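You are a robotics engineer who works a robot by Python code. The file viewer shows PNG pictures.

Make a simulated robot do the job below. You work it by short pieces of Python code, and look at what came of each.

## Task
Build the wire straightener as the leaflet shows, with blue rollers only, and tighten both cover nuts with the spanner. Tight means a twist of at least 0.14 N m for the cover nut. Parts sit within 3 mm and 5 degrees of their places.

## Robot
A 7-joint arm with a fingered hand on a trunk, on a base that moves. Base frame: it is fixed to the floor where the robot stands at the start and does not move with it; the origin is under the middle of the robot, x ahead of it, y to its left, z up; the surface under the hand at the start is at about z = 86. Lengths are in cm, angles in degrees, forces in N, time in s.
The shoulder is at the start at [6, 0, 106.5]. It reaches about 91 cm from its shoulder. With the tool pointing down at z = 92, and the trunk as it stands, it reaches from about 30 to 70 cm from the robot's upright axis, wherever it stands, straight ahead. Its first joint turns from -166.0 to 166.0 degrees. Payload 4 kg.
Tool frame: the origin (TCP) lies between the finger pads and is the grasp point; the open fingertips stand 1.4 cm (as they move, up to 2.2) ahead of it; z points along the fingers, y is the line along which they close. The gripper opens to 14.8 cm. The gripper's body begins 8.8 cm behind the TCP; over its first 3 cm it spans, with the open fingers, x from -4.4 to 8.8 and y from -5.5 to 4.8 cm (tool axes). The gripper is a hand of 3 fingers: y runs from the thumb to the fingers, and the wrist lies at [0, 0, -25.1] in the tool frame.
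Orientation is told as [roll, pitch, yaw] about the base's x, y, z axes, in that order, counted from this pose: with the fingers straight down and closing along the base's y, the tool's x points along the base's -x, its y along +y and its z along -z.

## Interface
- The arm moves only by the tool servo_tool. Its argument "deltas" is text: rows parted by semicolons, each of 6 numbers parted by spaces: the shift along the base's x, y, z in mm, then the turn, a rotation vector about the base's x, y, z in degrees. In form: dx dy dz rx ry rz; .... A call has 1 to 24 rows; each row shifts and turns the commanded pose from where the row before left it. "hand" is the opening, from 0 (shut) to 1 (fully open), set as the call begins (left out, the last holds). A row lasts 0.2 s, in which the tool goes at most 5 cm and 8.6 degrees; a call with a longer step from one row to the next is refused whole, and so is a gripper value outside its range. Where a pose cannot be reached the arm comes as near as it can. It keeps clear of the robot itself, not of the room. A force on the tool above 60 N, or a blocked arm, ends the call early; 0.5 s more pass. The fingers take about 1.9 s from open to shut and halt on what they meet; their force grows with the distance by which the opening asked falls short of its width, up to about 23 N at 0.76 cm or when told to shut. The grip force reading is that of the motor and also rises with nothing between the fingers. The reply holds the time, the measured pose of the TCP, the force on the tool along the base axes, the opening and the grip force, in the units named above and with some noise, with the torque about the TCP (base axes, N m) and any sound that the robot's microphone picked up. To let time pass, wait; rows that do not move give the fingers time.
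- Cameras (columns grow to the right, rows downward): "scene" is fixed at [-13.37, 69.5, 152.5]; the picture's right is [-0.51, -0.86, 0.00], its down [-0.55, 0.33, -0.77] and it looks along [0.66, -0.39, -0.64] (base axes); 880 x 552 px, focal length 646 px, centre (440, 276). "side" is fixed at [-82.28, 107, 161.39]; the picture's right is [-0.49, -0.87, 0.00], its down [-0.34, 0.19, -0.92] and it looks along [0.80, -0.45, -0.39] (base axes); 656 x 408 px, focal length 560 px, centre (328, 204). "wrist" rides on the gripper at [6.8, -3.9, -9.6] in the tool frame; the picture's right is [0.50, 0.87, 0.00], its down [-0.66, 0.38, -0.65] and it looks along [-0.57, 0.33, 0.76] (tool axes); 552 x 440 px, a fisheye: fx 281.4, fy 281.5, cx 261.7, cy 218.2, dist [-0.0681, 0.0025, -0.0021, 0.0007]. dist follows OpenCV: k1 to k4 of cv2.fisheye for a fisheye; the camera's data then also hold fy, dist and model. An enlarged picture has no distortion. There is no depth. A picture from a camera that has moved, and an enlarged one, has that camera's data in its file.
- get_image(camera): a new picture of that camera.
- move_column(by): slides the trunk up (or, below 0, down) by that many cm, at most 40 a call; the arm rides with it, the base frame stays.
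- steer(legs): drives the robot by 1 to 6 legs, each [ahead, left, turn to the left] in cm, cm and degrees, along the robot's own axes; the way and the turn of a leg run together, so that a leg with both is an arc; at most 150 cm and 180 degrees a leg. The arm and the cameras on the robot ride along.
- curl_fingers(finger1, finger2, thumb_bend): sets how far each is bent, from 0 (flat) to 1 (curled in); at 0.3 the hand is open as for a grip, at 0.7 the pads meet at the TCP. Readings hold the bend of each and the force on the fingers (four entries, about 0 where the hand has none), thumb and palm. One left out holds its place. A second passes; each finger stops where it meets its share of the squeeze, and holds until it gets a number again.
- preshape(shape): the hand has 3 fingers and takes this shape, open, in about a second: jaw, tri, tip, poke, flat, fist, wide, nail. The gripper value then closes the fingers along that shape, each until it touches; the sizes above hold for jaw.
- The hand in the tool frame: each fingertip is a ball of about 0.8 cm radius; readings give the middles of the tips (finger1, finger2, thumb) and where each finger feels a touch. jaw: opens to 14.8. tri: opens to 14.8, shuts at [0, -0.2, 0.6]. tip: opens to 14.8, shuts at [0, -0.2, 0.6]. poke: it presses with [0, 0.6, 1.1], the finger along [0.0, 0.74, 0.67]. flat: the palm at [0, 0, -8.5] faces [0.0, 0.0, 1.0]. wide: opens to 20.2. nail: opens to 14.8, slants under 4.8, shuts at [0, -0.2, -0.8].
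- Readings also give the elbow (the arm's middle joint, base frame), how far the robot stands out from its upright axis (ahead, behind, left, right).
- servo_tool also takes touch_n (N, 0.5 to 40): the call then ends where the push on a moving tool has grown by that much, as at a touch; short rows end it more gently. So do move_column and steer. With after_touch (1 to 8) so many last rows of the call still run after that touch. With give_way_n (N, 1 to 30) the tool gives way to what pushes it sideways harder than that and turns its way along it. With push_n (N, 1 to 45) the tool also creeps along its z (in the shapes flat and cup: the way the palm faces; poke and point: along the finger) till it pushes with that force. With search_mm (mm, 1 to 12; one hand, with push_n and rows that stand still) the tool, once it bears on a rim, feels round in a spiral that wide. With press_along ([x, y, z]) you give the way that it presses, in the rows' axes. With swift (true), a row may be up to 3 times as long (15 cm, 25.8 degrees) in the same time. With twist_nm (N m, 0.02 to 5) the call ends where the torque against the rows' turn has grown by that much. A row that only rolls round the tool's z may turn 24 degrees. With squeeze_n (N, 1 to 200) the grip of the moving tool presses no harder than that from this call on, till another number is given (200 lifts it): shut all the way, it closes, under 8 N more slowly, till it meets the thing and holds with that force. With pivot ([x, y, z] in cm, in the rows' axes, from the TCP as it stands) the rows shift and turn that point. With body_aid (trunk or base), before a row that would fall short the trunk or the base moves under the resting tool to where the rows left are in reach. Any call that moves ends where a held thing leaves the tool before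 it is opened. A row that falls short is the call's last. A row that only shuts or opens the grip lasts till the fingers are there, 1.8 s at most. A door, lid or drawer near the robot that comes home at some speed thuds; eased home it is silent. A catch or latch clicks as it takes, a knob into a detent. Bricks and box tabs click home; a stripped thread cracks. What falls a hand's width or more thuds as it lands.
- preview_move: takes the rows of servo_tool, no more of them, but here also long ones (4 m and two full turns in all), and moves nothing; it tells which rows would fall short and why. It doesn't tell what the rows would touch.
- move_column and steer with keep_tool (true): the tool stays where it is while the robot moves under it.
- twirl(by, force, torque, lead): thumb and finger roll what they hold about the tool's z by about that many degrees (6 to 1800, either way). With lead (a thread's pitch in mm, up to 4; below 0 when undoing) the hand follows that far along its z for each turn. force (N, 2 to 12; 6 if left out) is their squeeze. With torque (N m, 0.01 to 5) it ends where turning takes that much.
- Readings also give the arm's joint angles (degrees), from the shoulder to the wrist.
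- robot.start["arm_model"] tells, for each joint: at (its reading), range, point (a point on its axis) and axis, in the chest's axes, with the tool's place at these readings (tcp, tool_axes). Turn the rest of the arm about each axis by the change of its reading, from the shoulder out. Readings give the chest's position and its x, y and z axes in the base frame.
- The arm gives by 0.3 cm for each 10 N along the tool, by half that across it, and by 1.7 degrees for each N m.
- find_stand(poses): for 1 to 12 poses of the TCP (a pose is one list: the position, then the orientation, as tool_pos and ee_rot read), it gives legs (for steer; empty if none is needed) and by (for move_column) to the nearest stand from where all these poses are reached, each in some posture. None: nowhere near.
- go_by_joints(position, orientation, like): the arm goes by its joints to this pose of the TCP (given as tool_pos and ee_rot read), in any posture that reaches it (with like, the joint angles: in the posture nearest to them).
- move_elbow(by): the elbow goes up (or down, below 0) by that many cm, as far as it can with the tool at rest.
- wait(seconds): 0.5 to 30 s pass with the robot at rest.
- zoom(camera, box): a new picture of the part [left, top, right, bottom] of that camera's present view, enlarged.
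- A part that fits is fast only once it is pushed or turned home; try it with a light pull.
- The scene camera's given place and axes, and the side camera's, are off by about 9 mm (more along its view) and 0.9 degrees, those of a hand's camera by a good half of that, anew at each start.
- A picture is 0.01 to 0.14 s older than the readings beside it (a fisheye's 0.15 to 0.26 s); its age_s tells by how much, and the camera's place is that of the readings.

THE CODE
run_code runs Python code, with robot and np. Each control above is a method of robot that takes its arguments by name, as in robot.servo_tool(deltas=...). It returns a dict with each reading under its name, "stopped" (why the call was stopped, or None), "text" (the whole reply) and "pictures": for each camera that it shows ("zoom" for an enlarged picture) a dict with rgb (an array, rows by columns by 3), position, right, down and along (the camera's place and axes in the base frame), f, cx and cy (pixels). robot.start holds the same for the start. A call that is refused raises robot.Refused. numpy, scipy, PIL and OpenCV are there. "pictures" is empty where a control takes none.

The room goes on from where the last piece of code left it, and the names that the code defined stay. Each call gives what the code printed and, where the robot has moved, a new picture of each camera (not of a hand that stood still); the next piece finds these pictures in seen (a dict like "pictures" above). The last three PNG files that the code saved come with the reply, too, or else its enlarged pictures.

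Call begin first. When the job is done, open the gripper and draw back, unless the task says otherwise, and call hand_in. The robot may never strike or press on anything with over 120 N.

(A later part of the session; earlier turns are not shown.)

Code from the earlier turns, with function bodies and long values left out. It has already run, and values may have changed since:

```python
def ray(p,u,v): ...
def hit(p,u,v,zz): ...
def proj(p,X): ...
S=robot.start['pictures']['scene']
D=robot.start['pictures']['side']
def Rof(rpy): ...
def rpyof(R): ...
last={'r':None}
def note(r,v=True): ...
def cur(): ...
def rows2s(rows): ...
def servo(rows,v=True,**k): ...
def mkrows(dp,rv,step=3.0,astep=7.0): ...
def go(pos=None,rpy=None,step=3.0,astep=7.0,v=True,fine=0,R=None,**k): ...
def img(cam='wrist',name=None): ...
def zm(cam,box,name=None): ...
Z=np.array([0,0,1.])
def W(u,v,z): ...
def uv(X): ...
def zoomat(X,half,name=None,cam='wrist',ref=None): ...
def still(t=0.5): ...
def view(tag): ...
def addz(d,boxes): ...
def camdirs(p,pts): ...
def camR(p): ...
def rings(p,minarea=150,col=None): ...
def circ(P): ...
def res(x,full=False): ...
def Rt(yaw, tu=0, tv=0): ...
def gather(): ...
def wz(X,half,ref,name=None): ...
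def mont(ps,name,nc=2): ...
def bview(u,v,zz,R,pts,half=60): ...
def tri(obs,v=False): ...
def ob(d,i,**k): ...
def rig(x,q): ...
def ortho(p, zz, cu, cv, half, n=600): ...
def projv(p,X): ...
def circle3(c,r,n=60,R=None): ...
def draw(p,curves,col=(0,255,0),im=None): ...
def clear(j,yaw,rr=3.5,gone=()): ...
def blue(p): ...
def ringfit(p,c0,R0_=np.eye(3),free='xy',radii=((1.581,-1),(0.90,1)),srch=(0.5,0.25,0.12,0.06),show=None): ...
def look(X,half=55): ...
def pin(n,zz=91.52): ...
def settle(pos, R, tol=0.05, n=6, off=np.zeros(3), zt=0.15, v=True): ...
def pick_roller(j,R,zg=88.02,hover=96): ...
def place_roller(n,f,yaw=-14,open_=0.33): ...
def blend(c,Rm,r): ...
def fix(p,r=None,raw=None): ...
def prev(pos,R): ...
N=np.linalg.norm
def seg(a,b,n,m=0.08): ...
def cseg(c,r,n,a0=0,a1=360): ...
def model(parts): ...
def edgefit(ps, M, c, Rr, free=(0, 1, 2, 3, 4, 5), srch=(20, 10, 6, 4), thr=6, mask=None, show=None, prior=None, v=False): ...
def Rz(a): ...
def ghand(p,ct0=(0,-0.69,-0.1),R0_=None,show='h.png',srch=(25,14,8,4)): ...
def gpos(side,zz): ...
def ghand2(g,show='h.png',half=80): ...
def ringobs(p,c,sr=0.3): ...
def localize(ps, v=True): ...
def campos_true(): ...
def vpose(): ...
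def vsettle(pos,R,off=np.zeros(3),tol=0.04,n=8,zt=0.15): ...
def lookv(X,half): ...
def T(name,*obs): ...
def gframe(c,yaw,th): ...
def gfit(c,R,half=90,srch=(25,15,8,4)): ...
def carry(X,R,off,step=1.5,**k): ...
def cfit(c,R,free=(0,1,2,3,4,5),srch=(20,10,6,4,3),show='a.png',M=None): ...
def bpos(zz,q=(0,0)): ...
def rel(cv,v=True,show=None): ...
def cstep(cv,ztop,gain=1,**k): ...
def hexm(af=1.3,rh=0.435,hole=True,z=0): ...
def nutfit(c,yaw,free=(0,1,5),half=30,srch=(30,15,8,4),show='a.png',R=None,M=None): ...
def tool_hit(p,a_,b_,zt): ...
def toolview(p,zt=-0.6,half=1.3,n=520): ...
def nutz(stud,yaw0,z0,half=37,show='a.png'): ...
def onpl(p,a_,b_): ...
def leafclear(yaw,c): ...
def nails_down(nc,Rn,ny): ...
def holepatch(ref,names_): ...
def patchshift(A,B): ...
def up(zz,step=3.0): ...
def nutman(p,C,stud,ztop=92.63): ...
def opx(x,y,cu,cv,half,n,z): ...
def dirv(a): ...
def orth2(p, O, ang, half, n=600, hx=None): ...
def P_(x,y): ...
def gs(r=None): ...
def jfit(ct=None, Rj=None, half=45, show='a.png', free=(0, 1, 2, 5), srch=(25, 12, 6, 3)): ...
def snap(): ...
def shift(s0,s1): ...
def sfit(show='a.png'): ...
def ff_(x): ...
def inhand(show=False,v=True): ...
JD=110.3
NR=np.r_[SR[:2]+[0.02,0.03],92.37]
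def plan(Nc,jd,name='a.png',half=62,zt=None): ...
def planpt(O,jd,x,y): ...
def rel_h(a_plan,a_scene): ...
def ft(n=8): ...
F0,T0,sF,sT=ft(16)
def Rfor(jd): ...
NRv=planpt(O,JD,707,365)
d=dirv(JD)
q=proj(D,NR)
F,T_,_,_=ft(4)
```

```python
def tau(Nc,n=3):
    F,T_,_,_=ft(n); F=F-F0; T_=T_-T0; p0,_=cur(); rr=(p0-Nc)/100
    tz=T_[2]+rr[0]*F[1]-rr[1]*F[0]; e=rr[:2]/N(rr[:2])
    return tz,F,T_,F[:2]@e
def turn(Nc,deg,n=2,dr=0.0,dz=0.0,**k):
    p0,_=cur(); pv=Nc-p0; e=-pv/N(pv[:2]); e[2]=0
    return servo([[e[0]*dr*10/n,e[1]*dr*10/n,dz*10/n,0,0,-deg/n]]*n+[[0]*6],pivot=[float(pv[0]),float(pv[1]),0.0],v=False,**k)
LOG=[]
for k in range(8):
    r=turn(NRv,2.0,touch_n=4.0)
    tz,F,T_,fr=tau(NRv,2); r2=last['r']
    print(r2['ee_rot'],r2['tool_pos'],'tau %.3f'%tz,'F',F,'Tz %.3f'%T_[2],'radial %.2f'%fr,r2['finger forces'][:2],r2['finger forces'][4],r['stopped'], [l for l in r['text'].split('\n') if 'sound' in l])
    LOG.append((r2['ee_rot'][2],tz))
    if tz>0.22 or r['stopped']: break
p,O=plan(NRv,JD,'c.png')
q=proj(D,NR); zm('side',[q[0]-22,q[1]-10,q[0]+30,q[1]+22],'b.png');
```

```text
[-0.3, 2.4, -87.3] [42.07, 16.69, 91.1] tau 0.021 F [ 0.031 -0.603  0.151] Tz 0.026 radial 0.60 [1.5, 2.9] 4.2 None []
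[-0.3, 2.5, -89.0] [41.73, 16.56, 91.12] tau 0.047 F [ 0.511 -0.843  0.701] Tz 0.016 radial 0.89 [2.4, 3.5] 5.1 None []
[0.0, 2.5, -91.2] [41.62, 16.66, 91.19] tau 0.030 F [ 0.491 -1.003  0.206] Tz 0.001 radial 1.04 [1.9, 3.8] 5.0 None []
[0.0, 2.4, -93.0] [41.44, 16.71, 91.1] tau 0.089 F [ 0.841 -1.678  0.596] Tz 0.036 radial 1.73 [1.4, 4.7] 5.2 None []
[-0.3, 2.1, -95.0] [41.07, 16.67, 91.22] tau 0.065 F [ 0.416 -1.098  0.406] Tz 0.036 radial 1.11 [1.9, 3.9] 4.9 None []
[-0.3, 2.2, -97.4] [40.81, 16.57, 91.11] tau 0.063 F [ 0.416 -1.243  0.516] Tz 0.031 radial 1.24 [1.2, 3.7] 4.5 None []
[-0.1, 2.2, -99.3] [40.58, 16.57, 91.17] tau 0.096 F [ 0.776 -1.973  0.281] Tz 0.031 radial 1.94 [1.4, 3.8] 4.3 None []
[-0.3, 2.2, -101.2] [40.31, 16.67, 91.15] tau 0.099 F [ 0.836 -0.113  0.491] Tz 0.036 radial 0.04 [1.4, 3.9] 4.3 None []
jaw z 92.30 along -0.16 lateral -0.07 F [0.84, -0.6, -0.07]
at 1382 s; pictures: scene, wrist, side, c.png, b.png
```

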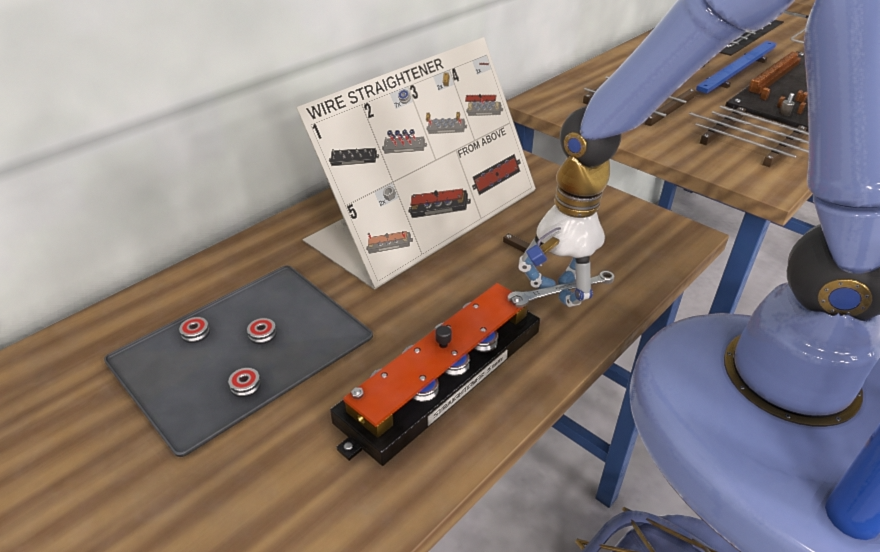

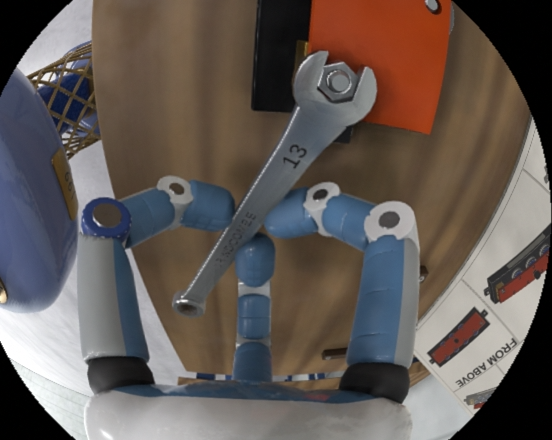

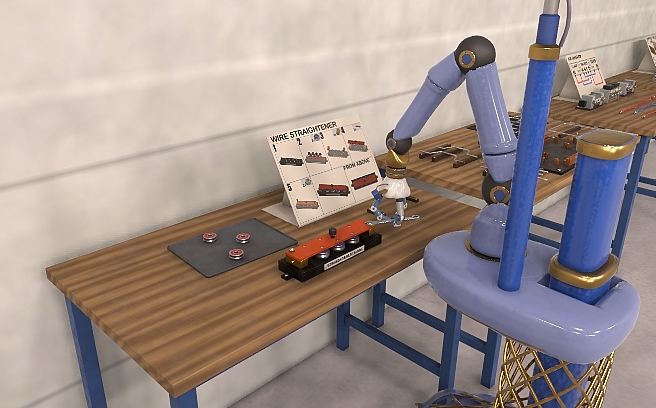

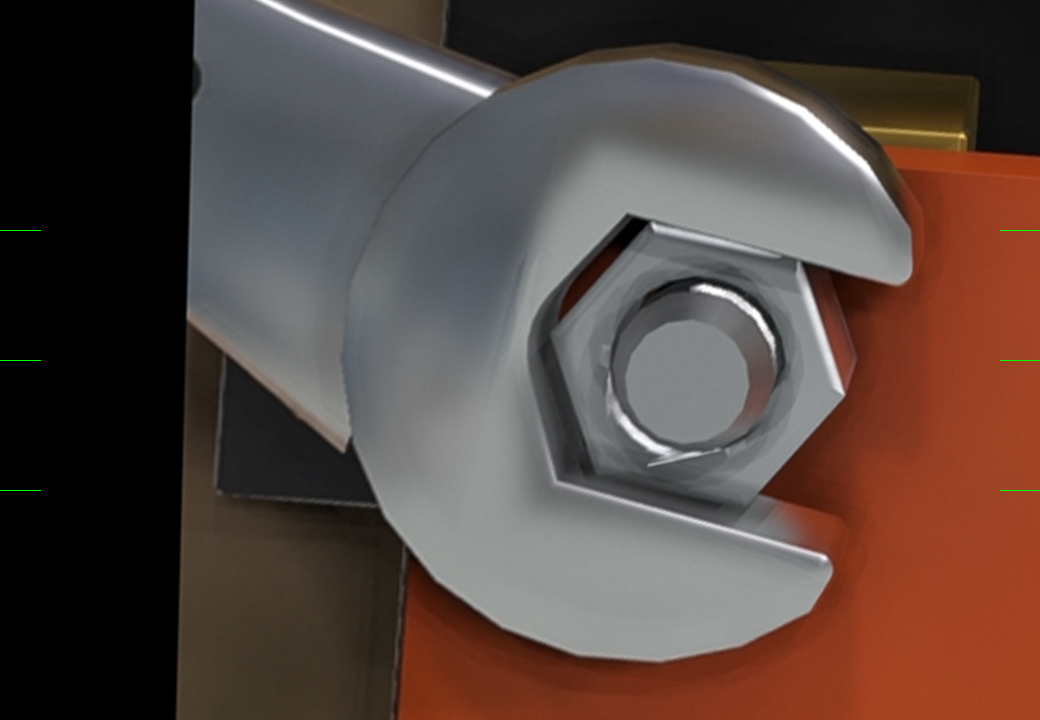

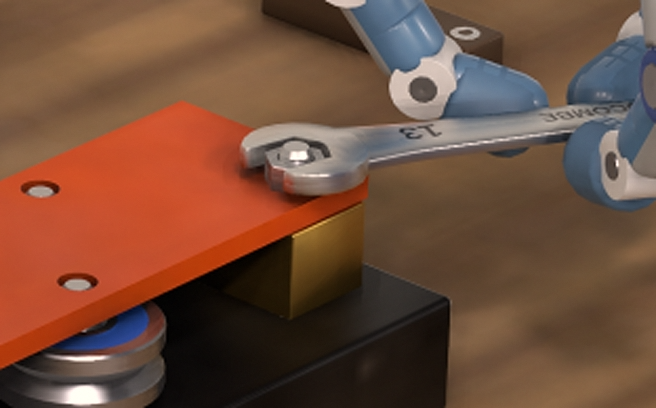

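```python
def tau2(r=None):
    r=r or last['r']; f=r['finger forces']; t=r['fingertips']
    return f[0]*(7.4-t[0][0])/100+f[1]*(7.4-t[1][0])/100-f[4]*7.4/100
def tighten(Nc,target,nmax,deg=2.0):
    for k in range(nmax):
        rad=0.0
        r=turn(Nc,deg,touch_n=4.0,dr=last.get('dr',0))
        tz,F,T_,fr=tau(Nc,2); r2=last['r']; t2=tau2()
        print(r2['ee_rot'],r2['tool_pos'],'tau %.3f / %.3f'%(tz,t2),'Fz %.2f'%F[2],'radial %.2f'%fr,r2['finger forces'][:2],r2['finger forces'][4],[None if t is None else t[2] for t in (r2.get('touch') or [])],r['stopped'] or '', [l for l in r['text'].split('\n') if 'sound' in l] or '')
        LOG.append((r2['ee_rot'][2],tz,t2))
        last['dr']=0.03 if fr>2 else 0
        if (tz+t2)/2>target or r['stopped'] or r2['finger forces'][4]<1.5 or 'sound' in r['text']: break
tighten(NRv,0.24,8)
jd=last['r']['ee_rot'][2]+195.5
p,O=plan(NRv,jd,'c.png')
q=proj(D,NR); zm('side',[q[0]-22,q[1]-10,q[0]+30,q[1]+22],'b.png');
```

```text
[-0.3, 2.4, -103.3] [40.11, 16.7, 91.14] tau 0.091 / 0.103 Fz 0.24 radial 1.31 [2.7, 3.4] 4.8 [-1.01, -1.0, -0.9]  
[-0.4, 2.2, -105.1] [39.77, 16.77, 91.21] tau 0.070 / 0.081 Fz 0.19 radial 0.49 [2.0, 2.0] 2.9 [-0.77, -1.01, -0.77]  
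[0.1, 2.2, -107.1] [39.56, 16.75, 91.19] tau 0.157 / 0.146 Fz 0.23 radial 0.68 [2.0, 3.0] 3.2 [-0.85, -0.97, -0.83]  
[0.0, 2.2, -109.3] [39.23, 16.8, 91.11] tau 0.155 / 0.140 Fz 0.47 radial 1.27 [1.9, 3.0] 3.2 [-0.85, -0.9, -0.88]  
[0.0, 2.2, -111.2] [38.9, 16.94, 91.23] tau 0.146 / 0.156 Fz 0.09 radial 0.67 [1.9, 3.1] 3.1 [-0.94, -0.92, -0.85]  
[-0.1, 2.3, -113.1] [38.77, 17.03, 91.2] tau 0.157 / 0.155 Fz 0.29 radial 0.24 [1.9, 3.0] 3.0 [-0.91, -0.79, -0.72]  
[-0.1, 2.2, -115.4] [38.57, 17.12, 91.11] tau 0.152 / 0.149 Fz 0.24 radial 0.67 [1.9, 2.8] 2.8 [-0.82, -0.9, -0.79]  
[-0.2, 2.2, -117.1] [38.27, 17.2, 91.02] tau 0.149 / 0.144 Fz 0.37 radial 1.37 [2.3, 2.4] 2.8 [-0.89, -0.77, -0.76]  
jaw z 92.22 along -0.06 lateral -0.08 F [1.54, -1.79, -0.58]
at 1398 s; pictures: scene, wrist, side, c.png, b.png
```

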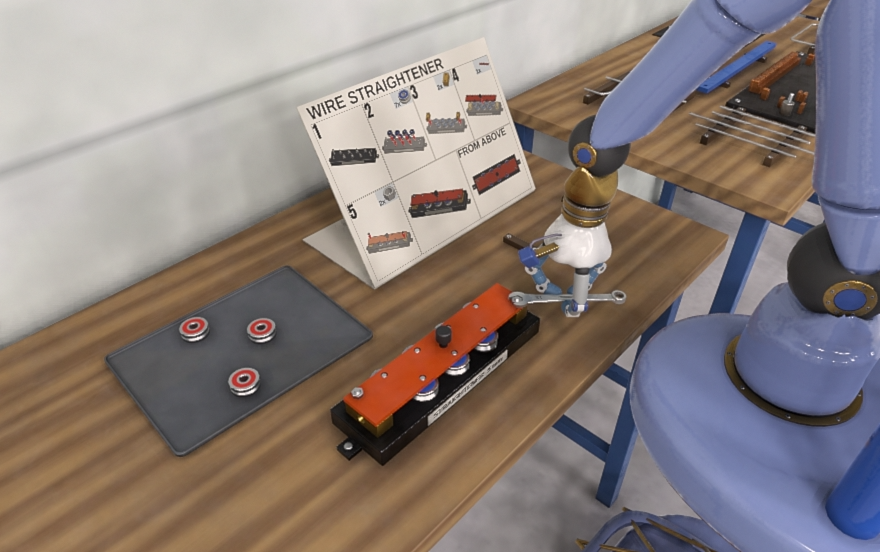

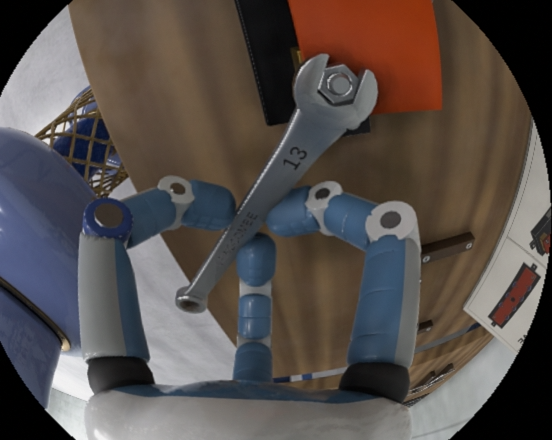

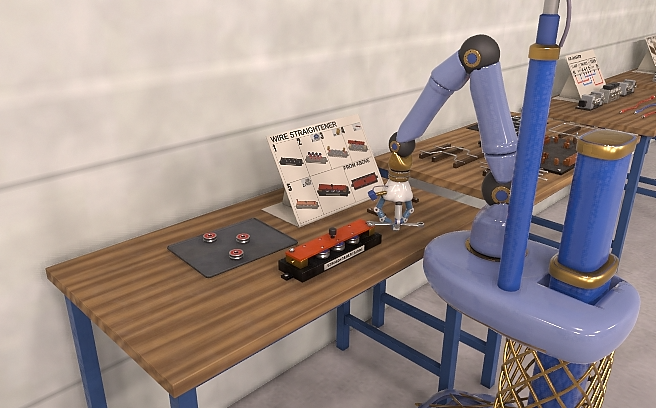

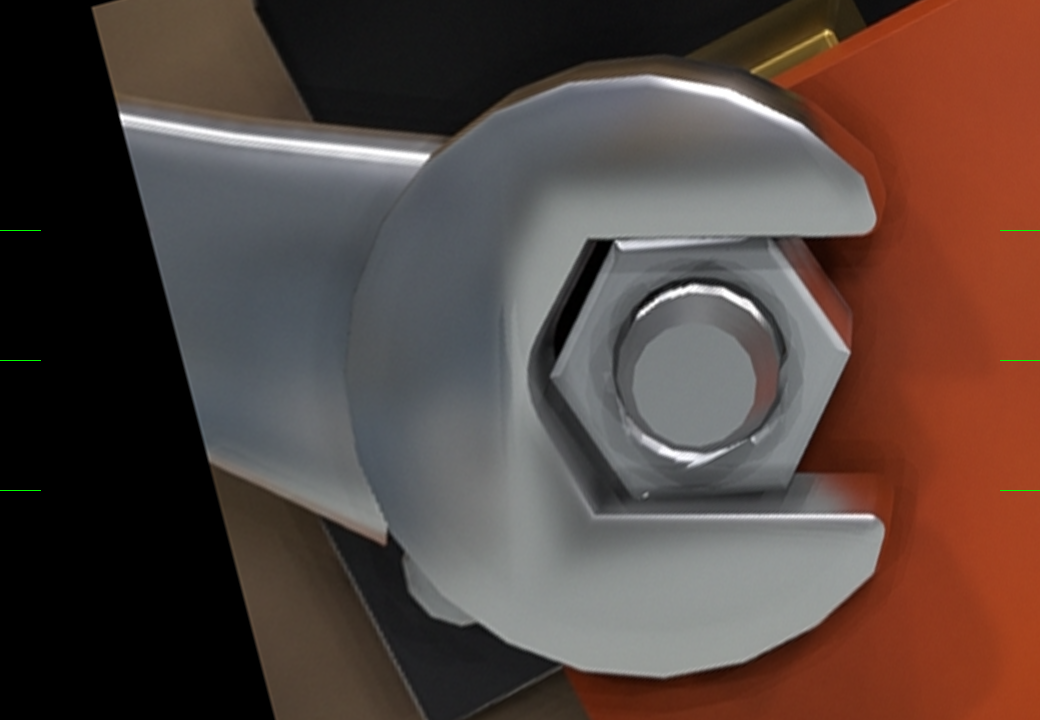

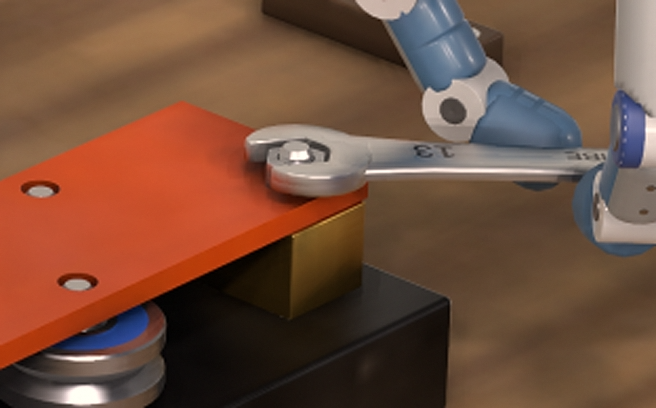

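```python
KEYS=set(last['r'].keys())|{'touch','mean force','fingers rolled','strokes'}
_note=note
def note(r,v=True):
    ex=set(r.keys())-KEYS
    if ex: print('EXTRA',{k:r[k] for k in ex})
    for l in r['text'].split('\n'):
        if any(w in l.lower() for w in ('crack','click','thud','sound','heard')): print('SOUND:',l)
    return _note(r,v)
r=turn(NRv,-3.5); tz,F,T_,fr=tau(NRv,2); print(tz,tau2(),F); gs()
r=servo([[0]*6]*4,hand=0.082,squeeze_n=9); gs()
r=servo([[0,0,-0.5,0,0,0]]*3+[[0]*6]*2,touch_n=2.5); gs()
tz,F,T_,fr=tau(NRv,2); print(tz,tau2(),F,T_)
jd=last['r']['ee_rot'][2]+195.5
p,O=plan(NRv,jd,'c.png')
q=proj(D,NR); zm('side',[q[0]-22,q[1]-10,q[0]+30,q[1]+22],'b.png');
q=proj(S,NR); zm('scene',[q[0]-25,q[1]-25,q[0]+115,q[1]+50],'a.png');
```

```text
EXTRA {"joints allow a turn about the tool's z of": [190.0, -280.0]}
-0.014966437341133544 0.006759999999999988 [-0.739 -0.733  0.376]
  ff [1.6, 1.4, 0.1, 0.0, 2.9, 0.0] touch [[1.16, 0.24, -0.81], [-1.3, 0.21, -0.79], [0.0, -1.08, -0.71]] tips [[1.16, 0.89, -0.81], [-1.28, 0.85, -0.8], [0.05, -1.67, -0.68]] gap 1.57
EXTRA {"joints allow a turn about the tool's z of": [190.0, -280.0]}
t 1401.8 pos [38.65, 17.07, 91.05] rot [-0.3, 2.2, -113.9] F [-0.05, -0.82, -0.64] T [-0.02, 0.0, -0.01] gap 1.49 gf 8.5 
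  ff [4.4, 4.6, 0.1, 0.0, 9.0, 0.0] touch [[0.92, 0.21, -1.02], [-1.04, 0.29, -1.09], [0.02, -1.06, -0.87]] tips [[1.05, 0.89, -0.91], [-1.04, 0.79, -0.95], [0.02, -1.73, -0.88]] gap 1.49
EXTRA {"joints allow a turn about the tool's z of": [190.0, -280.0]}
t 1402.9 pos [38.65, 17.11, 90.97] rot [-0.3, 2.2, -113.9] F [-0.19, -0.23, -0.49] T [0.02, 0.0, -0.03] gap 1.49 gf 7.7 
  ff [4.6, 4.7, 0.0, 0.1, 9.2, 0.0] touch [[0.84, 0.14, -0.97], [-1.04, 0.18, -0.98], [0.0, -1.06, -0.9]] tips [[1.05, 0.89, -0.91], [-1.04, 0.79, -0.95], [0.02, -1.73, -0.88]] gap 1.49
0.047844172580968104 0.007380000000000053 [ 0.036 -0.208  0.151] [-0.    -0.006  0.041]
jaw z 92.11 along -0.08 lateral -0.08 F [-0.02, -0.56, -0.61]
at 1404 s; pictures: scene, wrist, side, c.png, b.png, a.png
```

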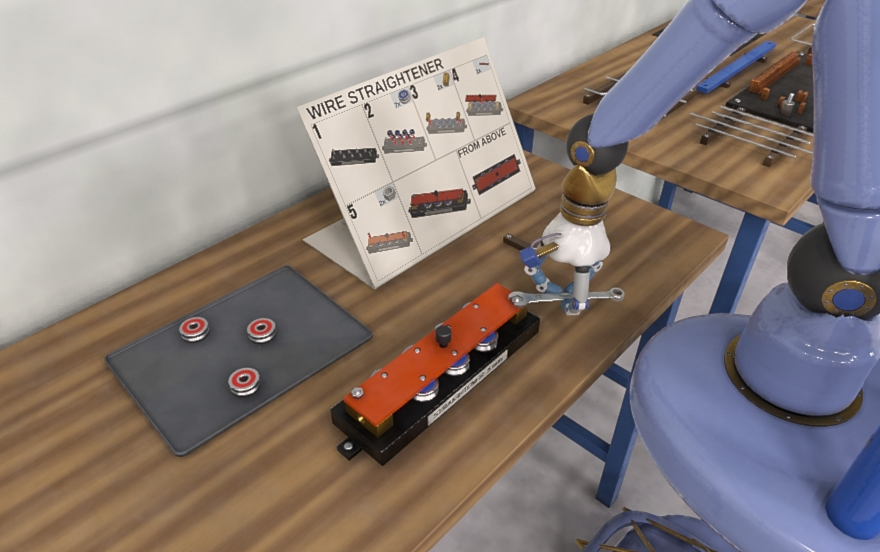

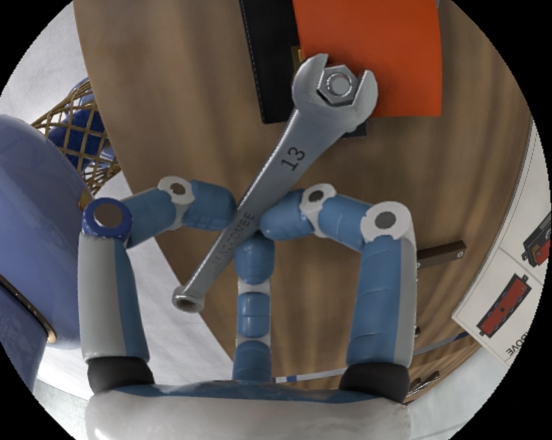

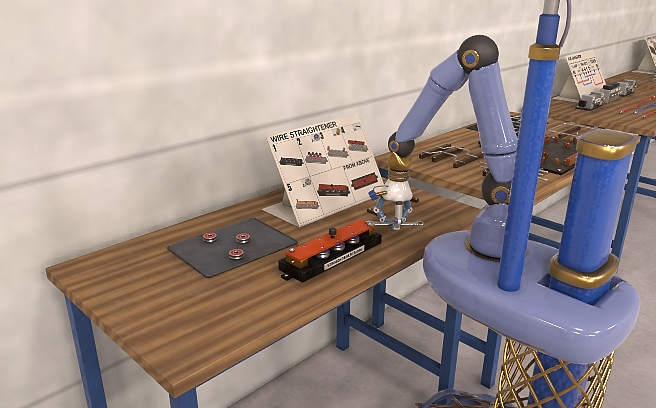

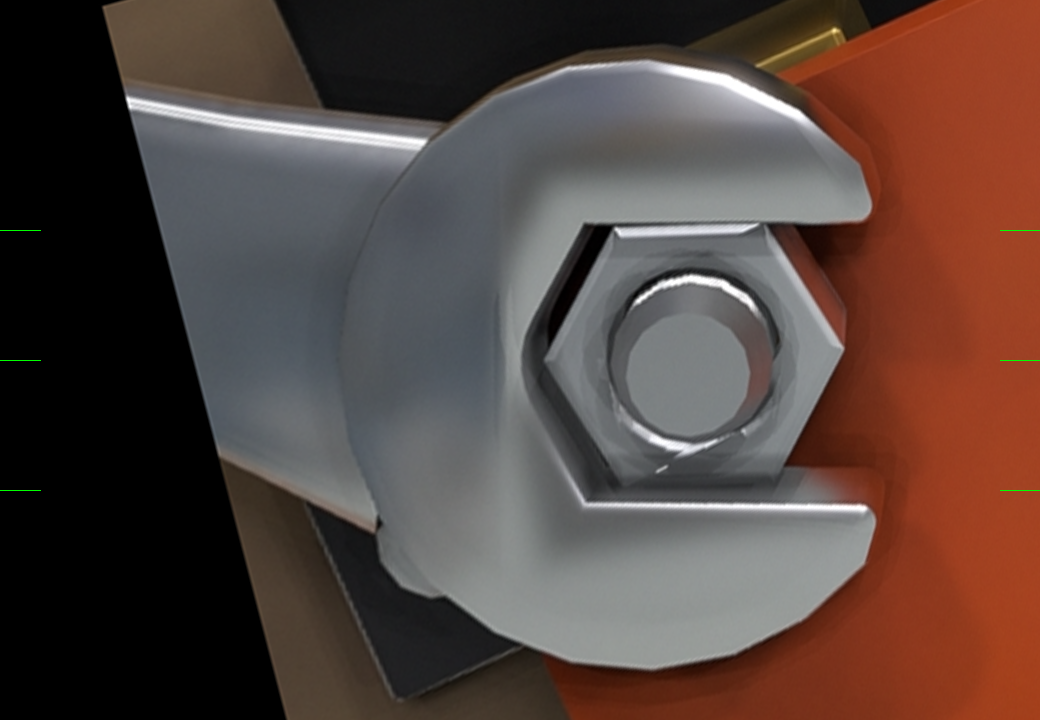

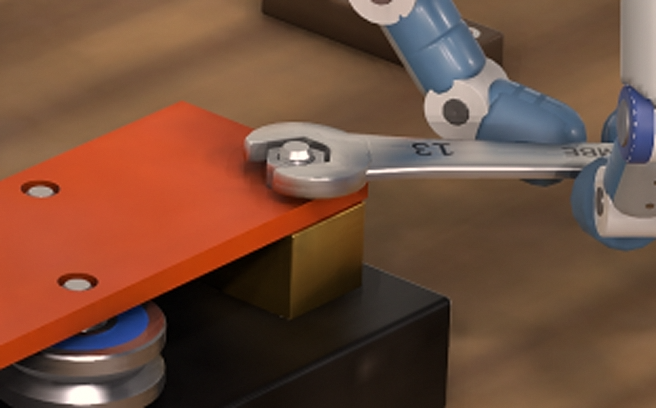

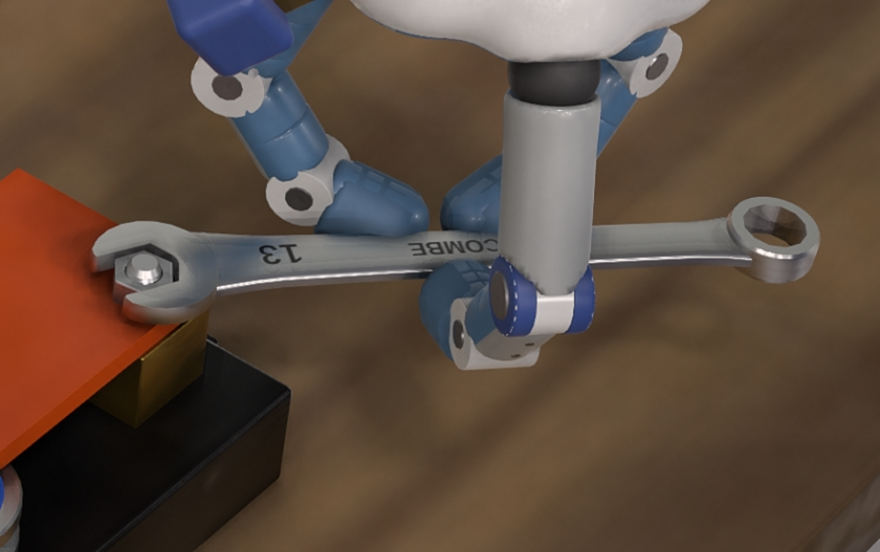

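```python
KEYS|={"joints allow a turn about the tool's z of"}
yaw=last['r']['ee_rot'][2]; ax=np.cross(Z,dirv(yaw+180))
r=servo([[0,0,0.25,ax[0]*0.55,ax[1]*0.55,0]]*4+[[0]*6]*2); gs()
tz,F,T_,fr=tau(NRv,2); print(tz,tau2(),F,T_)
p,O=plan(NRv,jd,'c.png')
q=proj(D,NR); zm('side',[q[0]-22,q[1]-10,q[0]+30,q[1]+22],'b.png');
q=proj(S,NR); zm('scene',[q[0]-25,q[1]-12,q[0]+40,q[1]+28],'a.png');
```

```text
t 1405.8 pos [38.73, 16.95, 91.03] rot [0.0, 0.1, -113.7] F [0.31, -0.01, -0.55] T [0.03, 0.01, 0.0] gap 1.42 gf 7.0 
  ff [4.0, 3.5, 0.0, 0.0, 7.4, 0.1] touch [[0.9, 0.17, -1.02], [-0.98, 0.15, -0.87], [0.03, -1.1, -0.78]] tips [[0.85, 0.79, -0.97], [-1.0, 0.78, -0.95], [0.02, -1.73, -0.88]] gap 1.42
0.018345011758154502 -0.0027999999999999137 [-0.229 -0.418  0.191] [ 0.02  -0.011  0.026]
jaw z 91.92 along -0.11 lateral -0.14 F [-0.31, -0.49, -0.85]
at 1407 s; pictures: scene, wrist, side, c.png, b.png, a.png
```

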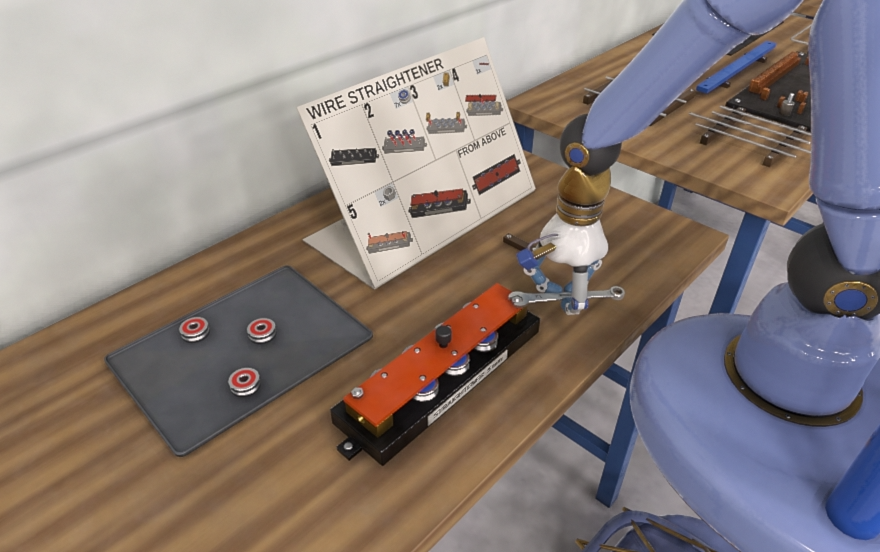

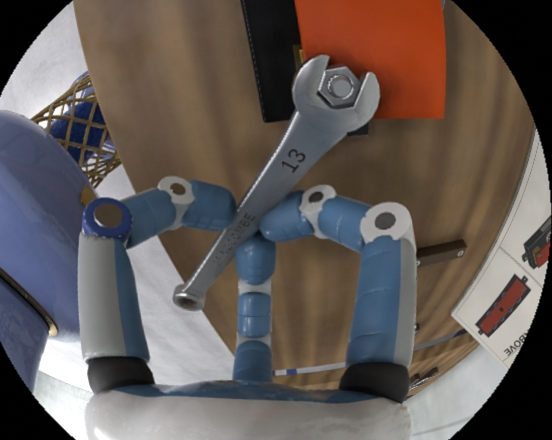

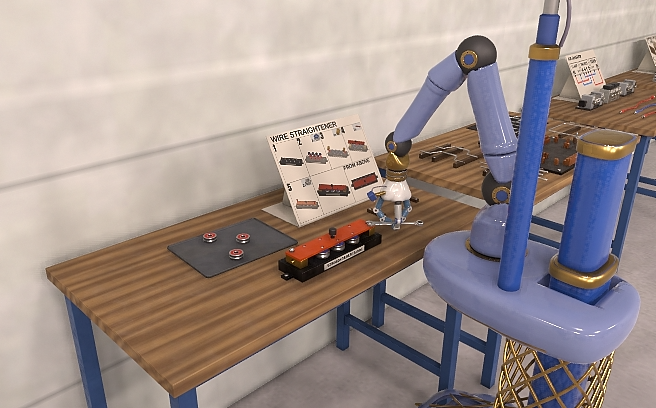

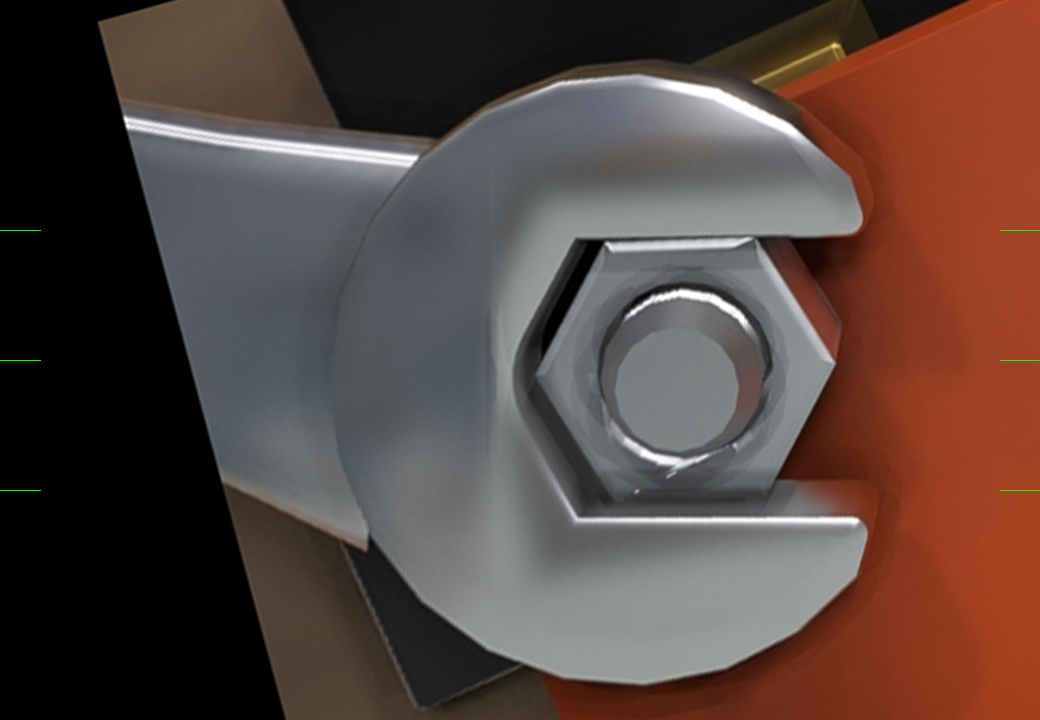

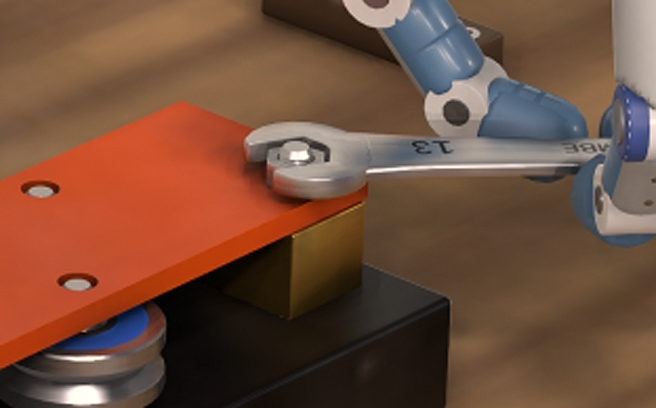

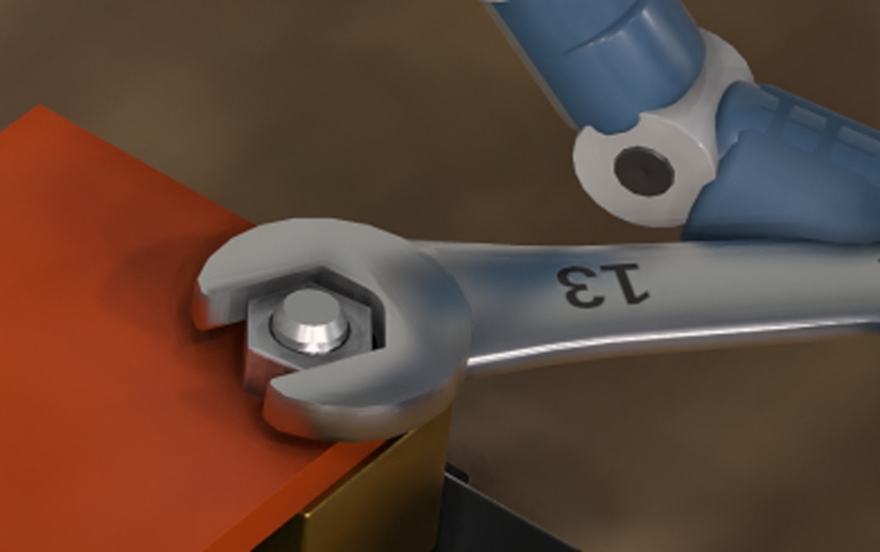

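```python
last['dr']=0
tighten(NRv,0.24,10)
jd=last['r']['ee_rot'][2]+195.5
p,O=plan(NRv,jd,'c.png')
q=proj(D,NR); zm('side',[q[0]-22,q[1]-10,q[0]+30,q[1]+22],'b.png');
q=proj(S,NR); zm('scene',[q[0]-25,q[1]-12,q[0]+40,q[1]+28],'a.png');
```

```text
[-0.1, 0.2, -115.9] [38.48, 17.14, 91.17] tau 0.096 / 0.074 Fz 0.56 radial 1.53 [4.8, 4.8] 8.7 [-1.0, -1.01, -0.74]  
[-0.2, 0.2, -117.8] [38.14, 17.25, 91.08] tau 0.146 / 0.181 Fz 0.60 radial 1.35 [5.6, 5.3] 8.6 [-1.03, -0.85, -0.83]  
[-0.3, 0.2, -119.6] [38.0, 17.2, 91.18] tau 0.171 / 0.187 Fz 0.25 radial 1.81 [5.3, 5.6] 8.6 [-0.93, -0.98, -0.84]  
[-0.1, 0.2, -121.7] [37.77, 17.31, 91.02] tau 0.156 / 0.182 Fz 0.48 radial 0.19 [5.2, 5.7] 8.6 [-1.0, -0.95, -0.73]  
[-0.3, 0.2, -123.5] [37.5, 17.28, 91.06] tau 0.172 / 0.181 Fz 0.89 radial -0.36 [5.8, 5.9] 9.3 [-1.01, -0.93, -0.83]  
[0.0, 0.3, -125.8] [37.25, 17.46, 90.86] tau 0.194 / 0.197 Fz 0.76 radial 0.38 [6.9, 5.9] 10.1 [-0.96, -1.07, -0.95]  
[0.0, 0.3, -127.5] [37.23, 17.69, 91.09] tau 0.187 / 0.194 Fz 0.37 radial 0.23 [6.0, 6.0] 9.5 [-1.02, -0.83, -0.84]  
[-0.1, 0.0, -129.7] [36.82, 17.75, 90.91] tau 0.205 / 0.213 Fz 0.55 radial 0.67 [6.3, 5.9] 9.3 [-0.99, -0.89, -0.79]  
[-0.3, -0.2, -131.5] [36.67, 18.03, 91.05] tau 0.181 / 0.189 Fz 0.58 radial 0.52 [6.4, 5.8] 9.6 [-1.02, -0.89, -0.75]  
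[-0.2, -0.1, -133.9] [36.38, 18.26, 91.13] tau 0.235 / 0.208 Fz 0.38 radial -0.20 [6.6, 5.7] 9.4 [-1.01, -0.93, -0.82]  
jaw z 91.98 along -0.04 lateral -0.07 F [2.44, -1.57, -0.3]
at 1426 s; pictures: scene, wrist, side, c.png, b.png, a.png
```

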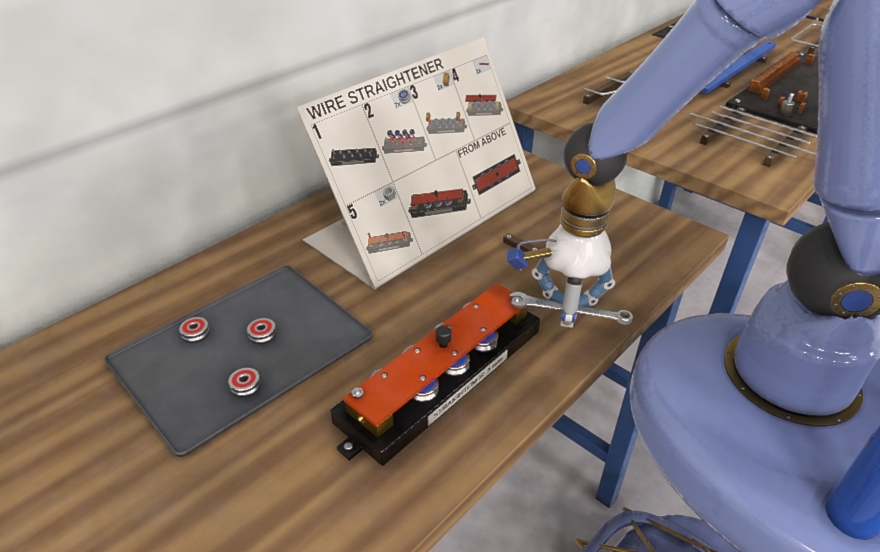

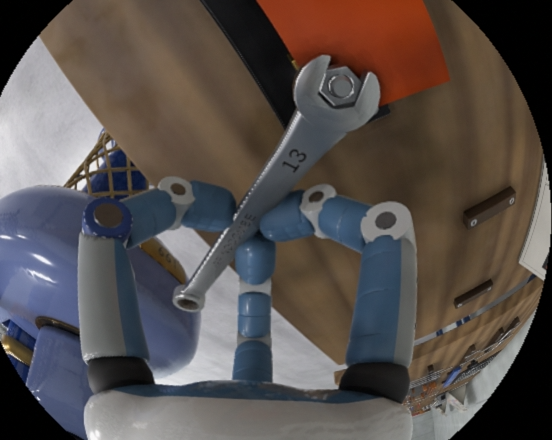

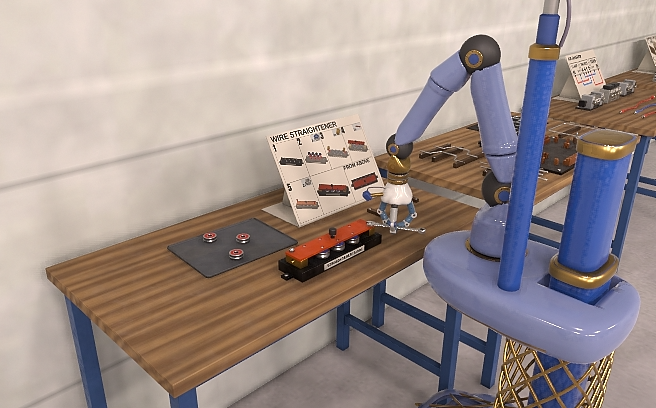

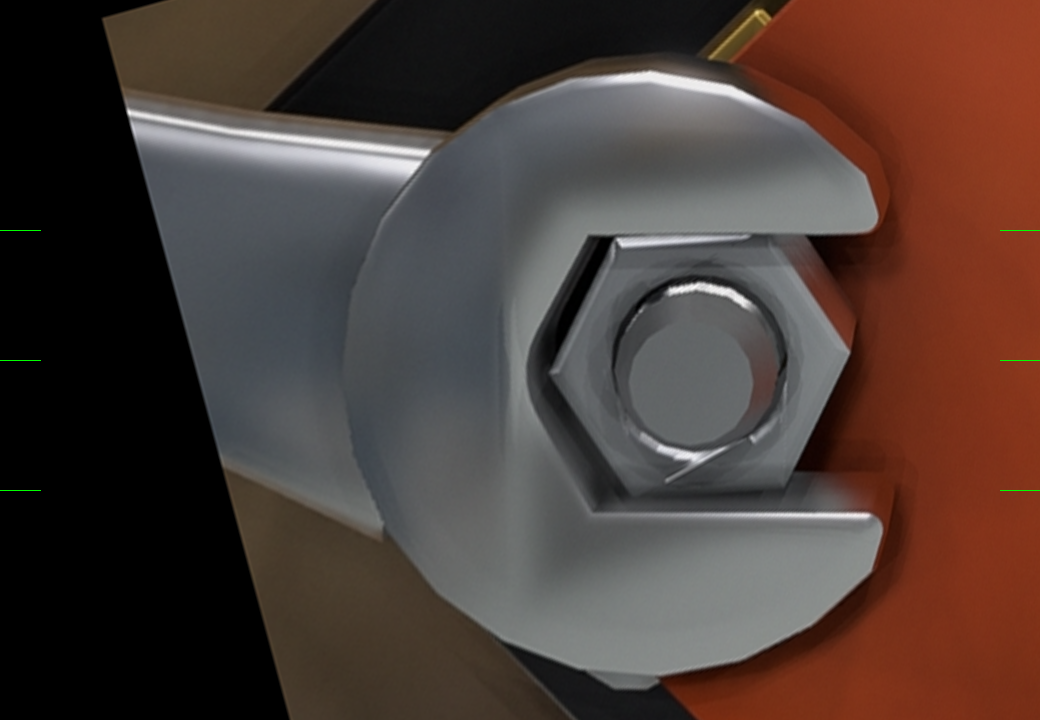

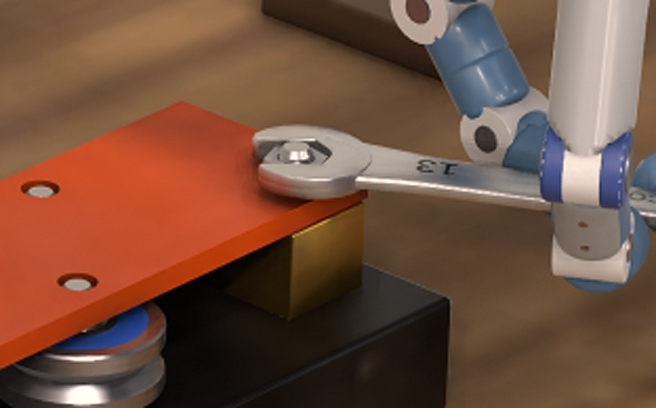

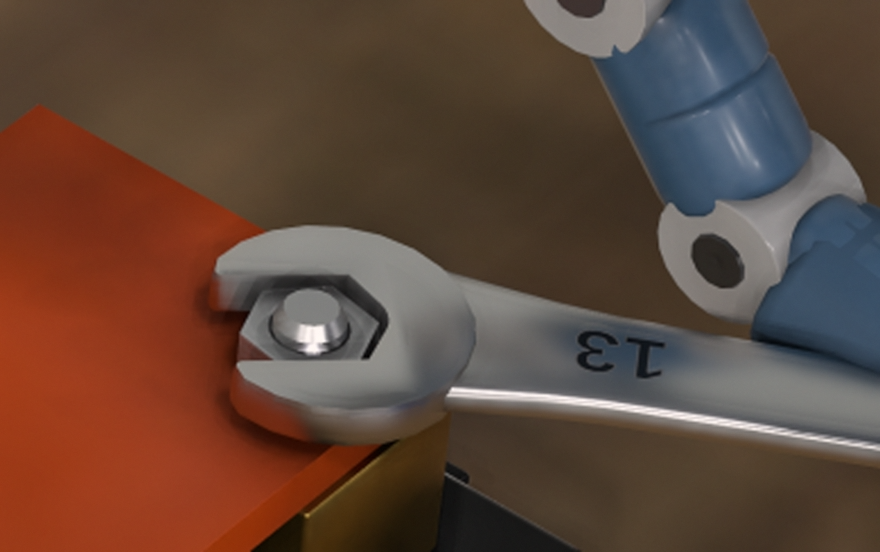

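```python
tighten(NRv,0.245,5)
tz,F,T_,fr=tau(NRv,8); print('held twist',tz,tau2(),F,T_)
jd=last['r']['ee_rot'][2]+195.5
p,O=plan(NRv,jd,'c.png'); print(jd)
```

```text
[-0.3, -0.1, -135.5] [36.18, 18.24, 91.1] tau 0.235 / 0.203 Fz 0.29 radial 0.16 [6.4, 5.8] 9.4 [-1.03, -0.87, -0.79]  
[-0.2, -0.1, -137.6] [36.04, 18.56, 91.06] tau 0.160 / 0.170 Fz 0.21 radial 0.42 [6.0, 5.8] 9.5 [-0.96, -0.91, -0.86]  
[-0.4, -0.1, -139.7] [35.71, 18.6, 90.95] tau 0.265 / 0.253 Fz 0.18 radial -0.59 [6.2, 6.2] 9.0 [-1.05, -0.84, -0.88]  
held twist 0.26507550004276825 0.2525200000000001 [ 2.792 -1.834  0.288] [0.036 0.037 0.016]
jaw z 91.84 along -0.19 lateral -0.09 F [2.63, -1.55, -0.64]
55.80000000000001
at 1436 s; pictures: scene, wrist, side, c.png
```

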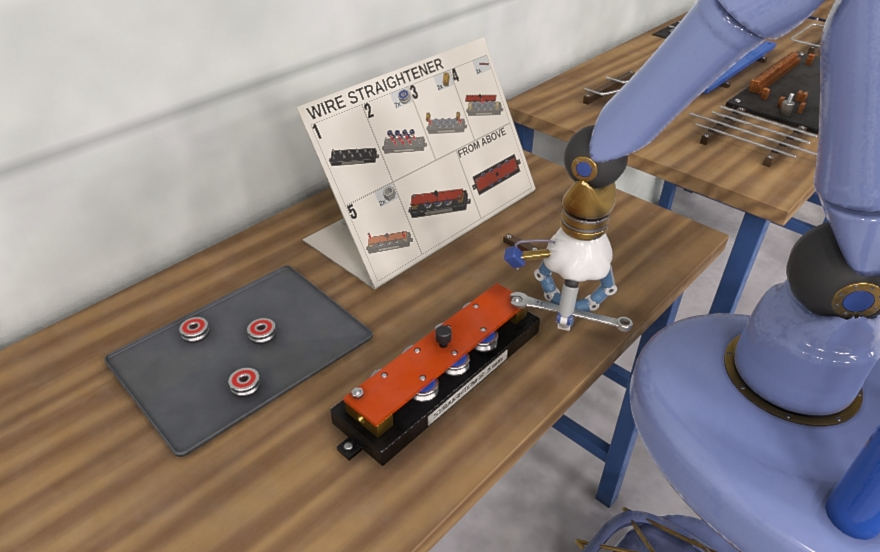

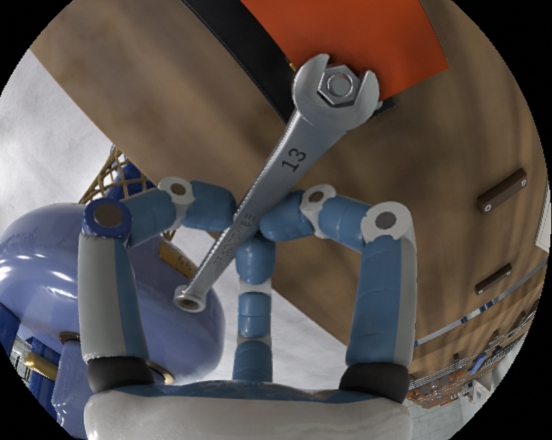

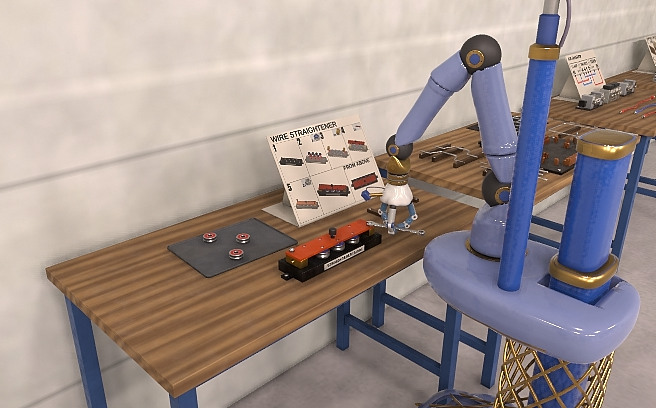

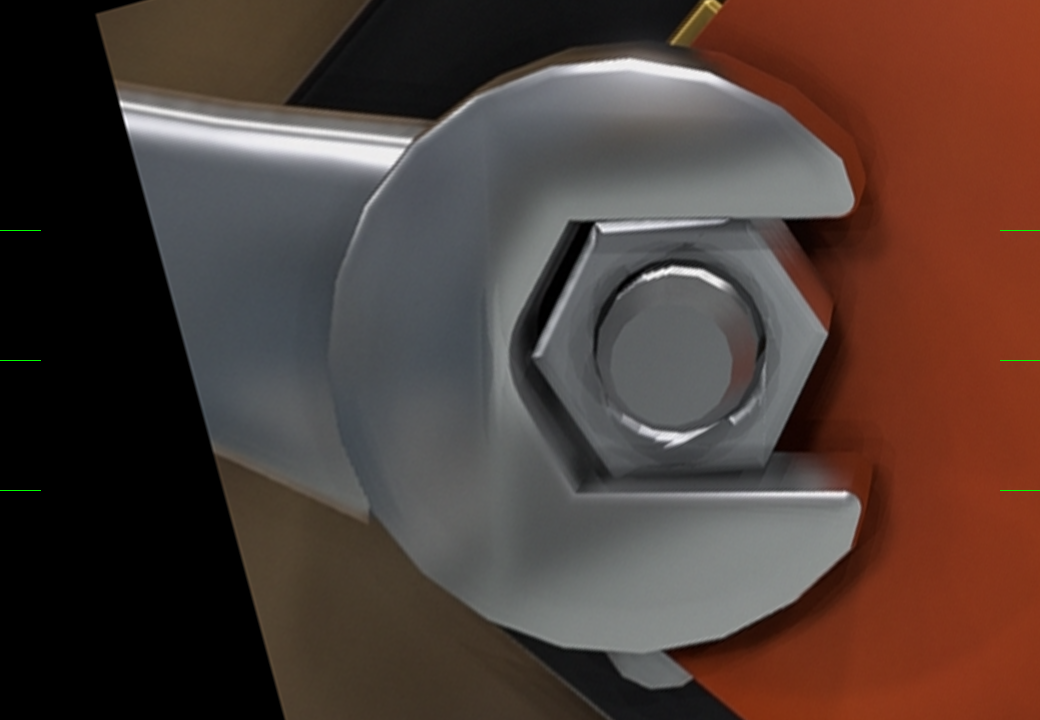

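```python
r=turn(NRv,-4.3,n=3); tz,F,T_,fr=tau(NRv,2); print(tz,tau2(),F); gs()
jd=last['r']['ee_rot'][2]+195.5; print(jd)
p,O=plan(NRv,jd,'a.png')
d=-dirv(jd)
r=servo([[d[0]*0.8,d[1]*0.8,0,0,0,0]]*12+[[0]*6],touch_n=2.5); gs()
if not r['stopped']:
    r=servo([[d[0]*1.2,d[1]*1.2,0.2,0,0,0]]*11+[[0]*6],touch_n=2.5); gs()
p,O=plan(NRv,jd,'b.png')
q=proj(S,NR); pS=zm('scene',[q[0]-25,q[1]-12,q[0]+55,q[1]+38],'c.png');
```

```text
0.00454271154056766 0.0029599999999999627 [-0.199 -0.118 -0.059]
  ff [5.6, 4.8, 0.1, 0.0, 10.4, 0.0] touch [[0.87, 0.14, -0.98], [-1.03, 0.26, -0.88], [0.06, -1.27, -0.81]] tips [[0.89, 0.67, -1.08], [-1.1, 0.81, -1.01], [0.02, -1.73, -0.88]] gap 1.47
59.69999999999999
jaw z 91.97 along -0.07 lateral -0.17 F [-0.15, -0.65, -0.92]
EXTRA {'stopped in row 9': "the force on the tool changed by as much as was asked; the commanded pose now lies on the row's line, as far along as the tool got"}
t 1440.8 pos [35.88, 17.74, 91.1] rot [-0.1, 0.0, -135.8] F [-0.3, -1.1, -0.8] T [0.0, -0.03, 0.01] gap 1.41 gf 7.3 STOP:stopped in row 9: the force on the tool changed by as much as was asked; the commanded pose now lies on the row's line, as far along as the tool got
  ff [4.0, 3.7, 0.0, 0.0, 7.4, 0.0] touch [[0.89, 0.16, -1.03], [-0.87, 0.17, -1.01], [0.1, -1.08, -0.73]] tips [[0.83, 0.8, -0.97], [-0.91, 0.75, -1.0], [0.02, -1.73, -0.88]] gap 1.41
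jaw z 91.99 along -0.75 lateral -0.13 F [-0.56, -1.45, -0.43]
at 1441 s; pictures: scene, wrist, side, a.png, b.png, c.png
```

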